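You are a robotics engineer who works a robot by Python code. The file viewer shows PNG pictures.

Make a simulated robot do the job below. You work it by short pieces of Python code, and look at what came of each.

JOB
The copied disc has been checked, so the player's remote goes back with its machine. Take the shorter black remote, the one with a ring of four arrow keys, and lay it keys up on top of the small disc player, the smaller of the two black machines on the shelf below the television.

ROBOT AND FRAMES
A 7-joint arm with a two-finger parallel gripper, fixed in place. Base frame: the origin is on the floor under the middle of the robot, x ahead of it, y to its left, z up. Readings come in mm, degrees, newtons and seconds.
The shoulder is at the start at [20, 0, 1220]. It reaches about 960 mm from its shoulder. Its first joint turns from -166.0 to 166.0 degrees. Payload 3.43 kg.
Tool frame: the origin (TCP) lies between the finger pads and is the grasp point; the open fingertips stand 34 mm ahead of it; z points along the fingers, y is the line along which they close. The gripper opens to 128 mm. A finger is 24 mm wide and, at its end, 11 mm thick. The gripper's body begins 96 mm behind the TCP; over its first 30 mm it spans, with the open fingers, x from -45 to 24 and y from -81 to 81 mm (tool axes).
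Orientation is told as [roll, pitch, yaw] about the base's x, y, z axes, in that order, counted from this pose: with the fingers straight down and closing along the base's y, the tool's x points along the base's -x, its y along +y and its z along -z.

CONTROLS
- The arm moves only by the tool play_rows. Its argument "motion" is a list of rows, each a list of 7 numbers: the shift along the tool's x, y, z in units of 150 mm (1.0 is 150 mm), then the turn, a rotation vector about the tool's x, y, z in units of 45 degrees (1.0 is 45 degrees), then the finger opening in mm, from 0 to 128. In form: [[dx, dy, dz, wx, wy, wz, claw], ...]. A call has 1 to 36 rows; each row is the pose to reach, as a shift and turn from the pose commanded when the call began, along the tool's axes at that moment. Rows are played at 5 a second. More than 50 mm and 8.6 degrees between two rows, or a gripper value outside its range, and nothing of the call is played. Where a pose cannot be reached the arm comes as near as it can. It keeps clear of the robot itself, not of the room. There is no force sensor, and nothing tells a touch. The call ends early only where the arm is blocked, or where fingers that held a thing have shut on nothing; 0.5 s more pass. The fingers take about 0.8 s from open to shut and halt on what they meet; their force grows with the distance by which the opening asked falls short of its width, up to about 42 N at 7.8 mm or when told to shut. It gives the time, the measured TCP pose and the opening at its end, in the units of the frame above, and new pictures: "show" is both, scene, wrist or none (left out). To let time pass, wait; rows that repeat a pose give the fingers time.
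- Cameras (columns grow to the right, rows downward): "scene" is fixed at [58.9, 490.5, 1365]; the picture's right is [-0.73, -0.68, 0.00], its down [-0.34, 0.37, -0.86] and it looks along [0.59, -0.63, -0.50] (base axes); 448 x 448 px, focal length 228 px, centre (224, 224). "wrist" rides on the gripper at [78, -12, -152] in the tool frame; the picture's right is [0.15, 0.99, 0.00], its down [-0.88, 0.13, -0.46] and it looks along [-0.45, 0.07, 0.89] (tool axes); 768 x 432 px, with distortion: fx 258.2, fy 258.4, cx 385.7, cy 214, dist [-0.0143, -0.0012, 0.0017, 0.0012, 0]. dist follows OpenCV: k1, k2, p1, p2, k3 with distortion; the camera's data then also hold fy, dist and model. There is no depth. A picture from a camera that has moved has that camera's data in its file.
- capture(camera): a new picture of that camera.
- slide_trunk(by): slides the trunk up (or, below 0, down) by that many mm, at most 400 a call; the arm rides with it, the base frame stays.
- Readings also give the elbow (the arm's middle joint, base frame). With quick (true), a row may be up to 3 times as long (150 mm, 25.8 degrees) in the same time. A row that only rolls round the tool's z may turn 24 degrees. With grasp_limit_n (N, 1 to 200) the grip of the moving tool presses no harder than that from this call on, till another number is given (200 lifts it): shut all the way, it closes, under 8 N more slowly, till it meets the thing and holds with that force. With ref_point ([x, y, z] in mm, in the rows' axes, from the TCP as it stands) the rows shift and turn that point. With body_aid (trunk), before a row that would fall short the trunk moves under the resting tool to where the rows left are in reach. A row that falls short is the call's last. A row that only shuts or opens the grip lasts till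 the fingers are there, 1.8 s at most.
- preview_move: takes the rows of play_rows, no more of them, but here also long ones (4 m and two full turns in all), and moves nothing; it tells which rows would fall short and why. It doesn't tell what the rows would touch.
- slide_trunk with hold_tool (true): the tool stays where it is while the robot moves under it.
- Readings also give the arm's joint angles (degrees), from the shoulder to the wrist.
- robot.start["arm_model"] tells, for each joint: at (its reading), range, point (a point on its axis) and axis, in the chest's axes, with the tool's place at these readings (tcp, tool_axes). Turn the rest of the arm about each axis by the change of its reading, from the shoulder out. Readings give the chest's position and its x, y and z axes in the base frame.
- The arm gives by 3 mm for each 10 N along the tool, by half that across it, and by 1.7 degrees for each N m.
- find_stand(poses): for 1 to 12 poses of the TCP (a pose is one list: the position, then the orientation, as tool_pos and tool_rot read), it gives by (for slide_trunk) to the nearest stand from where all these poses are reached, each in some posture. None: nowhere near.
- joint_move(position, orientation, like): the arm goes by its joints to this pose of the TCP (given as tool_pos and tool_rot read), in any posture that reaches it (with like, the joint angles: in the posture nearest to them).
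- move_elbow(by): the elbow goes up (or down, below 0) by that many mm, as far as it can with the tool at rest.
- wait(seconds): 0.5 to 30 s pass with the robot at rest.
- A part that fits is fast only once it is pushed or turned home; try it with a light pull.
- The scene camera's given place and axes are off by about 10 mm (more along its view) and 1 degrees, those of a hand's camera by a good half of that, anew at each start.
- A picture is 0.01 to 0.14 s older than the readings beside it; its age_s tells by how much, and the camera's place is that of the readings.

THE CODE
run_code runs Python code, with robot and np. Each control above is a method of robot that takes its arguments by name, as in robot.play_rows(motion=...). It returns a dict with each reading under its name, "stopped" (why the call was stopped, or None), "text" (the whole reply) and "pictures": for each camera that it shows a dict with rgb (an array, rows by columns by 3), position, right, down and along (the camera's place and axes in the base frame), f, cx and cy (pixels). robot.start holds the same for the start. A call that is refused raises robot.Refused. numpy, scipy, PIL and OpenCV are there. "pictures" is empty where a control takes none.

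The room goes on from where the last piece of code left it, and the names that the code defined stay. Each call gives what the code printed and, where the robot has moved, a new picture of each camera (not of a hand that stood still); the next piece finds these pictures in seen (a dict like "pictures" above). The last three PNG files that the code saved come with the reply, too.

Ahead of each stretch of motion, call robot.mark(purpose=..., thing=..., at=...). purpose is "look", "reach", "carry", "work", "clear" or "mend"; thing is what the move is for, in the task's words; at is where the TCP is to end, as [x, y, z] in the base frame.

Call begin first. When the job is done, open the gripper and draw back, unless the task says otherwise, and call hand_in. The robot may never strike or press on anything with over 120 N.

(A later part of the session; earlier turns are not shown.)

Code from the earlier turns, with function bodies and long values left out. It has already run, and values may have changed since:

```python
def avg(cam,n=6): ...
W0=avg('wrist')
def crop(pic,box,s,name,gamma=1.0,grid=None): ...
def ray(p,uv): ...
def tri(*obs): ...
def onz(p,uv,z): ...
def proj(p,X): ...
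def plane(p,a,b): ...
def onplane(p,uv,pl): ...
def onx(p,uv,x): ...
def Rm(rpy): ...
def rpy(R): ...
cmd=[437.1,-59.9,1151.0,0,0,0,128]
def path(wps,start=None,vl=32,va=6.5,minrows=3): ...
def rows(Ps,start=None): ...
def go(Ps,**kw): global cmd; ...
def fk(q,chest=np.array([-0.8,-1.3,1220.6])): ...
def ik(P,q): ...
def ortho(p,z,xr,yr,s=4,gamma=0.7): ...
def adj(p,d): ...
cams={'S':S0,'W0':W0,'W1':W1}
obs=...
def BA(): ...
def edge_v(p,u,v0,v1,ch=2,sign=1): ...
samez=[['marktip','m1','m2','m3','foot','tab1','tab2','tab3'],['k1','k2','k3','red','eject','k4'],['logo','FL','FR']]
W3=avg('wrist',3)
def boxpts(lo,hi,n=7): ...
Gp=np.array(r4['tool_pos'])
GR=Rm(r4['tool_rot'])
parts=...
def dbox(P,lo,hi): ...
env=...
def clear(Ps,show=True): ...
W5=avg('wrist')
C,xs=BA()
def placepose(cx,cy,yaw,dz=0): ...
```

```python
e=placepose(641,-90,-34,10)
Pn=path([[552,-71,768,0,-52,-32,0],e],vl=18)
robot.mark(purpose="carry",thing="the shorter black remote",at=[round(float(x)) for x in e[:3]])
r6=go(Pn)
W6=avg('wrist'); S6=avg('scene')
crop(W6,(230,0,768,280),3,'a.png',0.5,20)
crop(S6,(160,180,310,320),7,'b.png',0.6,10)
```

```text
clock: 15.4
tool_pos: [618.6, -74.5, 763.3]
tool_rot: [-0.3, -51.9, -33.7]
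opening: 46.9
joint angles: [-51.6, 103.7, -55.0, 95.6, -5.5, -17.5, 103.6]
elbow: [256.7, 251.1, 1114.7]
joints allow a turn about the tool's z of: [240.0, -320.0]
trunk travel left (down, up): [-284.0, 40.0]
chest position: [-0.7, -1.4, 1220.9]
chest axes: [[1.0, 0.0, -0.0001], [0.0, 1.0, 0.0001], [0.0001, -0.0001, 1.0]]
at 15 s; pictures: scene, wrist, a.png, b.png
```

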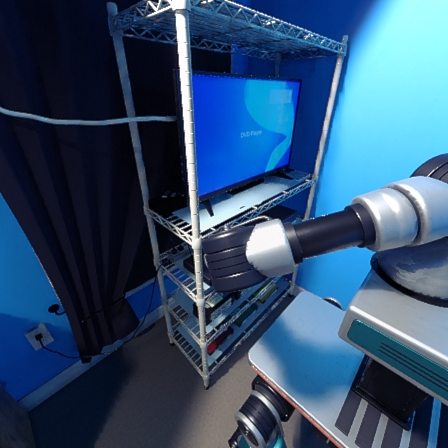

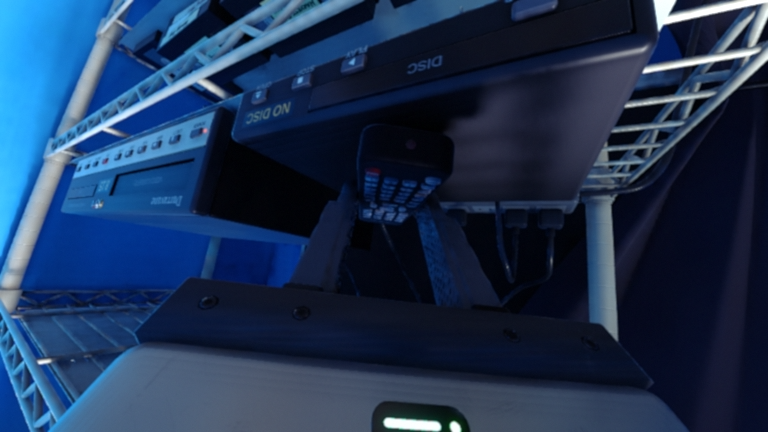

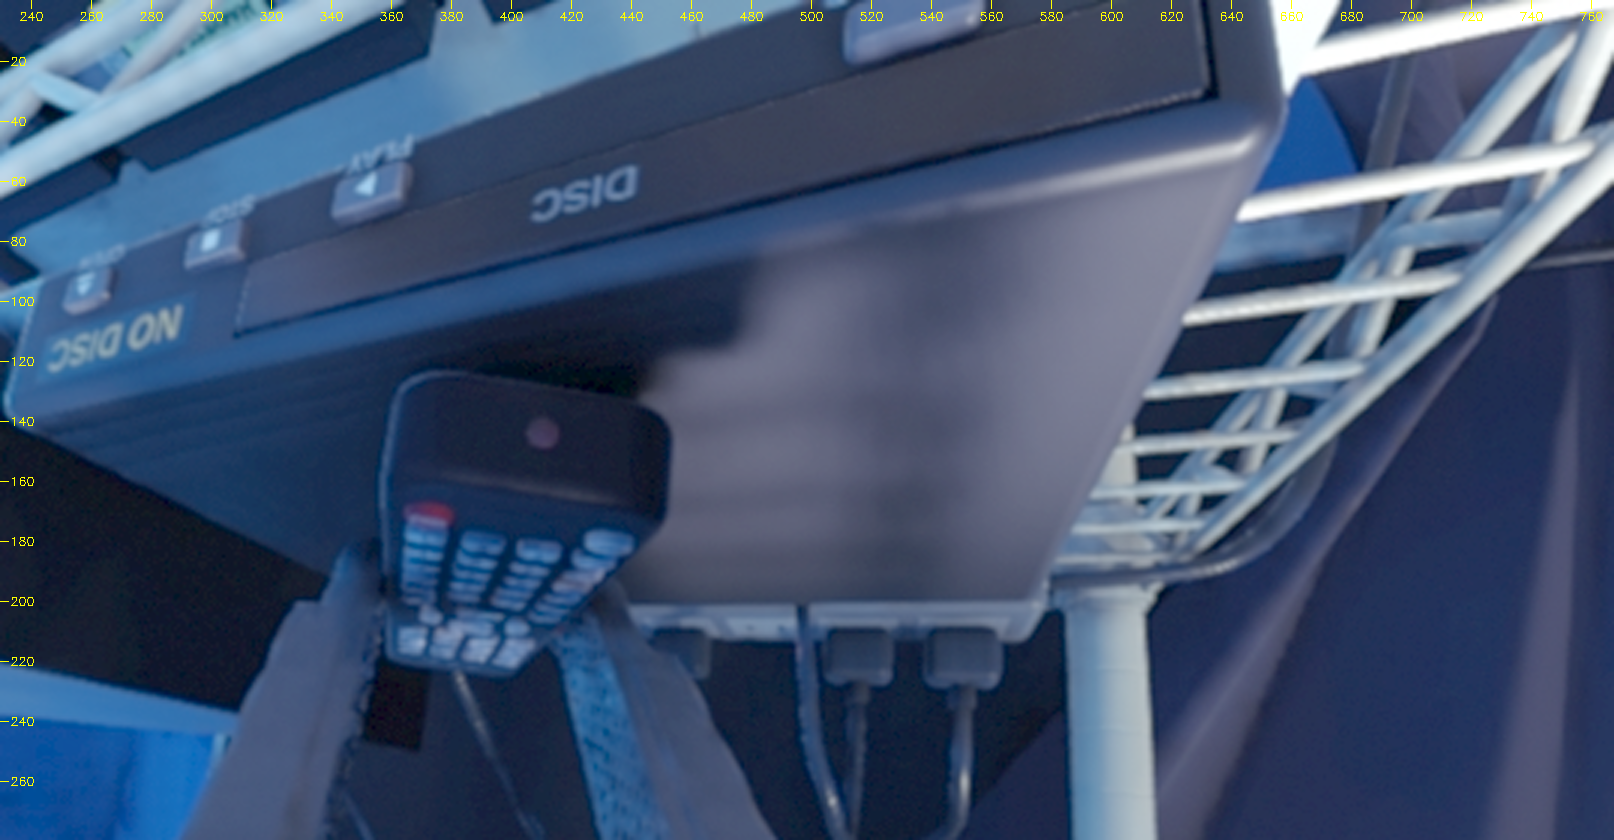

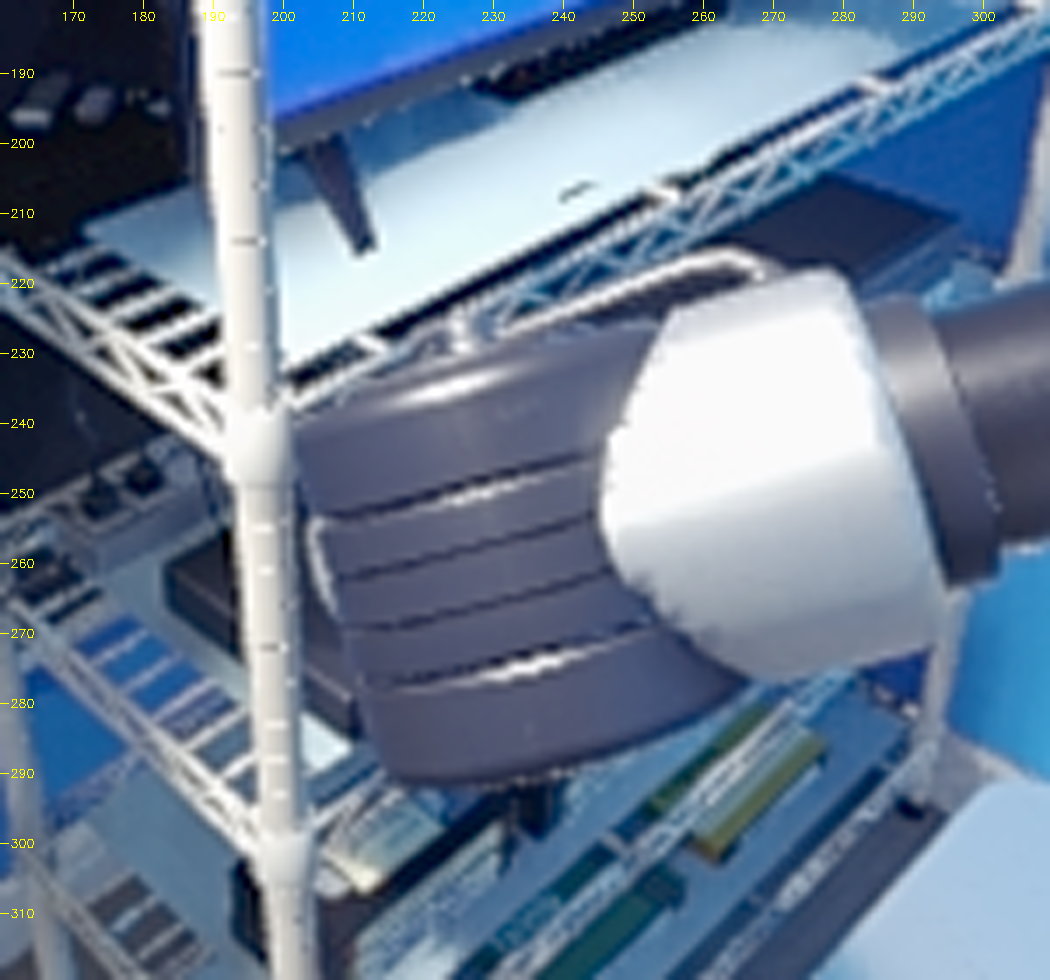

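```python
cams['W6']=W6; cams['W3']=W3
obs['FL']['W6']=(655,45); obs['FR']['W6']=(231,138); obs['BL']['W6']=(576.5,199.7); obs['vLED']['W6']=(205.5,130.5)
obs['tray']={'W5':(558,153.5),'W6':(633.5,31)}
obs['D']={'W5':(469.7,152.5),'W6':(441.7,64.3)}
obs['open']={'W5':(341.5,146),'W6':(257.8,94)}
obs['Cc']={'W5':(335,162),'W6':(250,118.5)}
obs['ir']['W3']=(412.6,144.2);obs['red']['W3']=(373.8,172.3);obs['eject']['W3']=(434.3,180.6);obs['tab1']['W3']=(332,129.8);obs['tab2']['W3']=(323.3,137)
C,xs=BA()
X=dict(zip(obs,xs[12:].reshape(-1,3)))
zs=np.mean([X[n][2] for n in samez[0]]);zp=np.mean([X[n][2] for n in samez[2]]);print(zs,zp,'place z',984.7-(zs-zp))
print('nominal',[(n,tri((W5,obs[n]['W5']),(W6,obs[n]['W6']))) for n in ('FL','FR','tray','D','BL')])
# top height from the side and back silhouettes
print([onz(C['W6'],u,zp) for u in [(450,201),(520,200.3),(570,199.8),(640,75),(590,170),(240,143),(330,188)]])
R6=Rm(r6['tool_rot']);p6=np.array(r6['tool_pos'])
y0=X['ir'][1]-1
cs=(np.array([[579.5,y0,zs],[626,y0,zs],[579.5,y0-177,zs],[626,y0-177,zs]])-Gp)@GR@R6.T+p6;print(cs.round(1))
```

```text
cost 59.27257601696097 [ 1.39  4.71  5.81  0.1  -0.32 -0.37 -2.88 -1.65 -4.35  0.16  0.34 -0.37]
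marktip [ 582.  -188.9  952.6] [1.2 1.4 1.5]
m1 [ 584.3 -455.6  952.7] [1.5 2.2 1.6]
m2 [ 584.8 -487.5  951.9] [1.7 2.4 1.5]
m3 [ 584.4 -158.   951.8] [1.7 1.7 1.6]
k1 [ 588.9 -356.9  971.9] [1.3 1.7 1.4]
k2 [ 620.8 -357.4  971.5] [1.5 1.9 1.4]
k3 [ 593.4 -306.2  971.8] [1.3 1.6 1.4]
rlogo [ 604.8 -382.9  970.5] [1.4 2.  1.5]
red [ 590.  -231.9  971.7] [1.3 1.8 1.4]
foot [619.3 -33.9 952.1] [1.8 1.9 1.6]
LED [556.5  31.5 693.9] [2.4 1.6 1.8]
logo [607.7 -68.4 721.3] [2.1 2.2 1.7]
FL [560.2  44.1 720.7] [1.5 1.6 1.5]
FR [ 558.4 -177.   721.3] [1.2 1.7 1.3]
cross [ 554.4 -453.7  946.4] [1.6 2.7 2.1]
disp [ 561.4 -438.6  766.1] [1.6 2.8 1.7]
ir [ 605.8 -217.1  960.9] [1.5 2.5 1.8]
eject [ 621.1 -231.8  971.5] [1.5 2.  1.4]
k4 [ 616.2 -304.4  971.9] [1.5 2.9 1.6]
tab1 [ 565.2 -233.6  951.5] [1.2 1.8 1.5]
tab2 [ 559.  -244.2  951.1] [1.2 2.  1.5]
tab3 [ 557.9 -261.2  951.5] [1.2 2.  1.6]
BL [726.3  45.  721.5] [4.1 1.7 1.6]
F [609.7 -43.6 721.8] [3.  1.7 1.5]
vLED [ 560.1 -223.5  706.4] [1.4 2.8 1.7]
crosslow [ 554.6 -216.6  673.9] [2.2 2.4 1.9]
tray [558.9  39.1 714.9] [1.6 1.5 1.6]
D [556.  -22.7 711.1] [1.9 1.6 1.8]
open [ 554.1 -149.8  695.1] [1.6 2.4 1.8]
Cc [ 556.9 -156.7  710.6] [1.4 2.3 1.5]
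951.9015964432456 721.3185917604127 place z 754.1169953171672
nominal [('FL', (array([566.2,  44.1, 721.9]), [0.1, 0.1])), ('FR', (array([ 563.2, -177.8,  720.8]), [0.9, 0.9])), ('tray', (array([563.3,  38.6, 717.4]), [0.1, 0.1])), ('D', (array([560.6, -22.3, 713. ]), [0.2, 0.2])), ('BL', (array([744. ,  44.9, 720.4]), [0.7, 0.7]))]
[array([729.1, -64. , 721.3]), array([729.2,   2.1, 721.3]), array([729.1,  40.9, 721.3]), array([573. ,  43.9, 721.3]), array([661.2,  43.9, 721.3]), array([ 566.2, -178.9,  721.3]), array([ 672.2, -181.4,  721.3])]
[[ 554.2  -59.9  730.9]
 [ 579.9  -21.1  730.8]
 [ 701.7 -157.7  730. ]
 [ 727.4 -118.9  729.8]]
at 15 s; pictures: none, as the robot has not moved
```

```python
E=[cmd[0]+2.5,cmd[1],753.3,0,-52.1,-34,0]
robot.mark(purpose="carry",thing="the shorter black remote",at=[round(float(x)) for x in E[:3]])
r7=go(path([E],vl=6))
W7=avg('wrist')
crop(W7,(300,80,500,250),6,'a.png',0.5,10)
```

```text
clock: 16.4
tool_pos: [619.8, -74.2, 753.9]
tool_rot: [-0.1, -52.1, -33.9]
opening: 46.9
joint angles: [-51.5, 105.3, -55.1, 94.0, -4.1, -16.9, 103.7]
elbow: [256.6, 248.8, 1107.3]
joints allow a turn about the tool's z of: [240.0, -320.0]
trunk travel left (down, up): [-284.0, 40.0]
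chest position: [-0.9, -1.3, 1221.0]
chest axes: [[1.0, 0.0, 0.0001], [0.0, 1.0, 0.0], [-0.0001, 0.0, 1.0]]
at 16 s; pictures: scene, wrist, a.png
```

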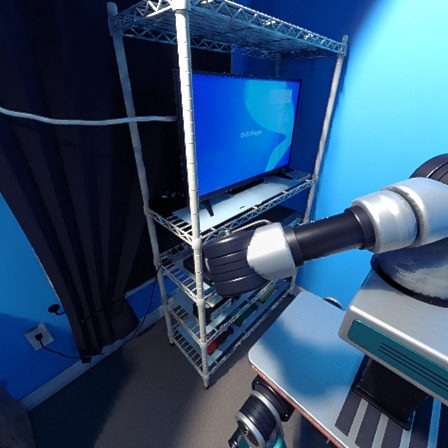

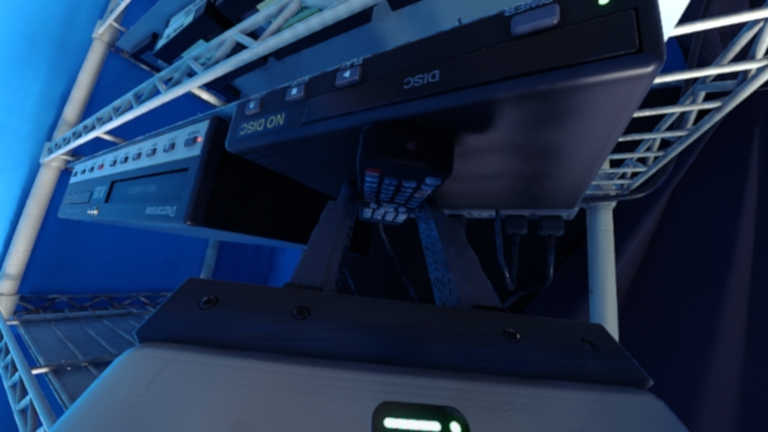

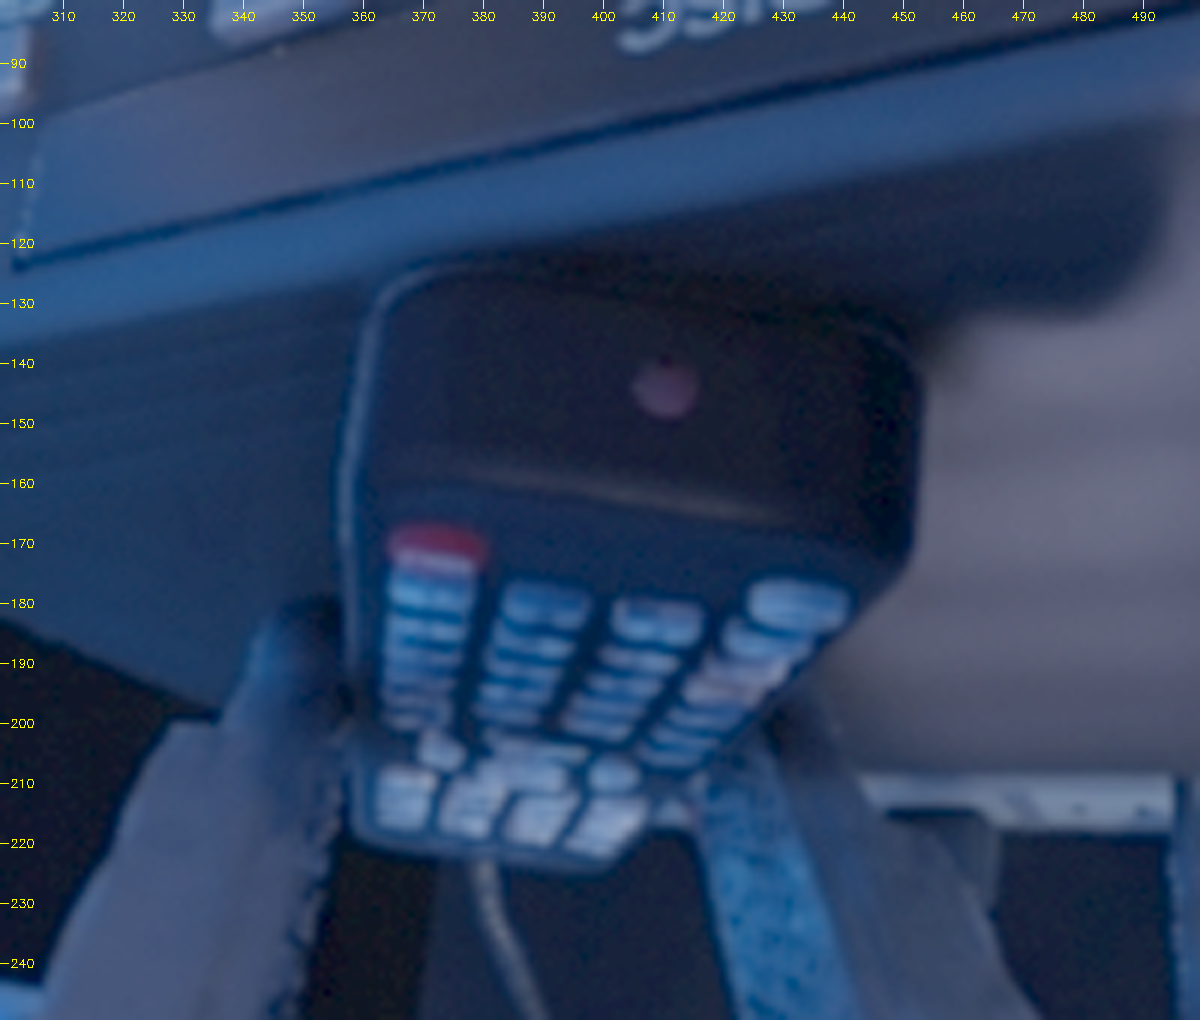

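```python
rem=parts.pop('remote')
O=E[:6]+[74]
Pb=path([[586,-53,766,0,-52.1,-34,74],[535,-30,779,0,-52.1,-34,74],[455,-20,795,0,-52.1,-34,74]],O,vl=22)
clear(Pb)
a=np.radians(-34);print([(round((p[0]-E[0])*np.cos(a)+(p[1]-E[1])*np.sin(a)),round(-(p[0]-E[0])*np.sin(a)+(p[1]-E[1])*np.cos(a)),round(p[2]-E[2])) for p in Pb])
pv=robot.preview_move(motion=rows(Pb))['text'];print(pv)
assert pv.startswith('every')
robot.mark(purpose="clear",thing="the shorter black remote",at=[455,-20,795])
r8=go(np.array([O]))
assert r8['opening']>65
r9=go(Pb)
W9=avg('wrist');S9=avg('scene')
crop(W9,(240,60,620,240),4,'a.png',0.5,20)
crop(S9,(160,160,310,320),6,'b.png',0.6,10)
```

```text
[((3, 0), ('fingers', 'player')), ((10, 2), ('body', 'post')), ((19, 3), ('body', 'shelf')), ((23, 0), ('wrist', 'shelf')), ((24, 0), ('neck', 'shelf')), ((26, 0), ('wrist', 'post')), ((30, 4), ('fingers', 'post')), ((36, 1), ('neck', 'post'))]
[(-6, 0, 2), (-19, 0, 6), (-39, -1, 12), (-58, -3, 17), (-78, -6, 22), (-97, -11, 26), (-115, -19, 30), (-133, -28, 34), (-150, -37, 38), (-162, -44, 41), (-167, -47, 42)]
every row is in reach
clock: 17.0
tool_pos: [620.4, -74.0, 752.9]
tool_rot: [0.0, -52.1, -33.9]
opening: 74.2
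joint angles: [-51.5, 105.5, -55.1, 93.9, -4.0, -16.8, 103.7]
elbow: [255.8, 249.2, 1103.9]
joints allow a turn about the tool's z of: [240.0, -320.0]
trunk travel left (down, up): [-284.0, 40.0]
chest position: [-0.8, -1.3, 1220.9]
chest axes: [[1.0, 0.0, 0.0], [0.0, 1.0, 0.0], [0.0, 0.0, 1.0]]
clock: 19.7
tool_pos: [453.5, -21.1, 795.4]
tool_rot: [0.1, -52.2, -34.1]
opening: 74.2
joint angles: [-78.9, 101.2, -46.0, 124.7, 4.2, -24.3, 109.7]
elbow: [113.1, 335.6, 1128.3]
joints allow a turn about the tool's z of: [230.0, -80.0]
trunk travel left (down, up): [-284.0, 40.0]
chest position: [-0.8, -1.3, 1221.0]
chest axes: [[1.0, 0.0, 0.0], [0.0, 1.0, 0.0], [0.0, 0.0, 1.0]]
at 20 s; pictures: scene, wrist, a.png, b.png
```

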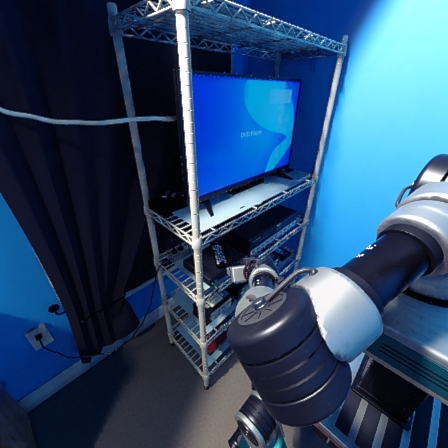

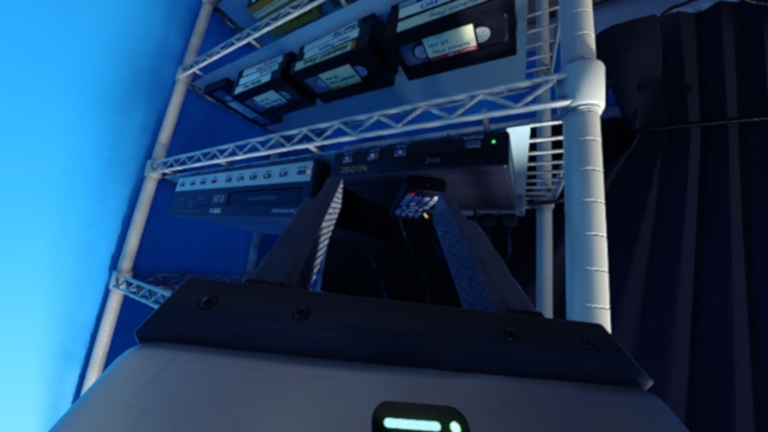

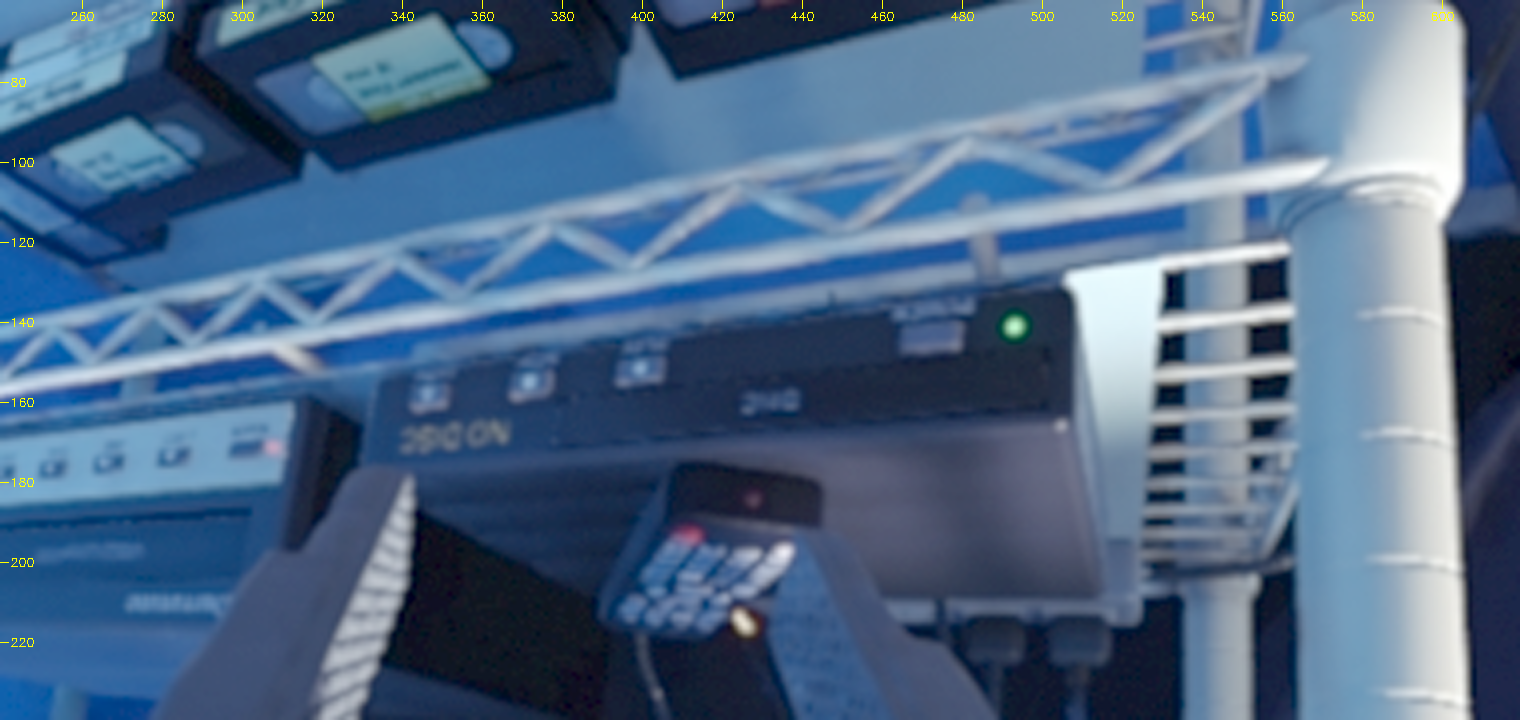

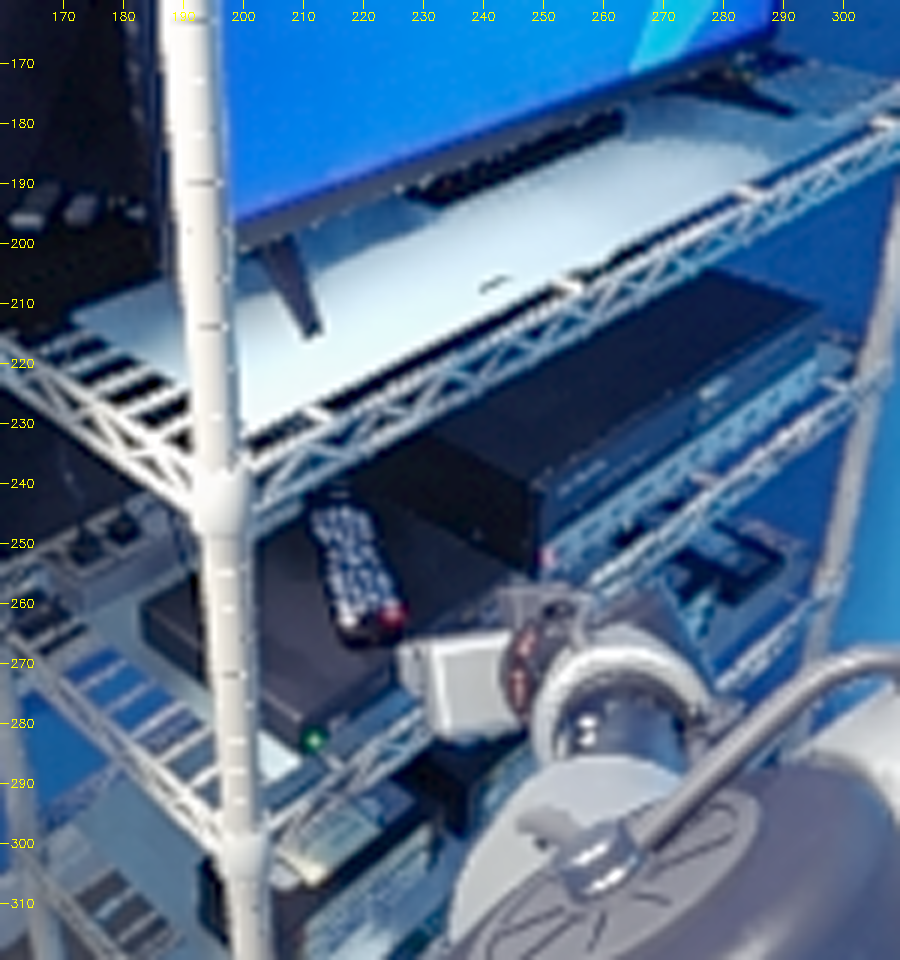

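Request:
hand_in()

```text
Handed in.
```

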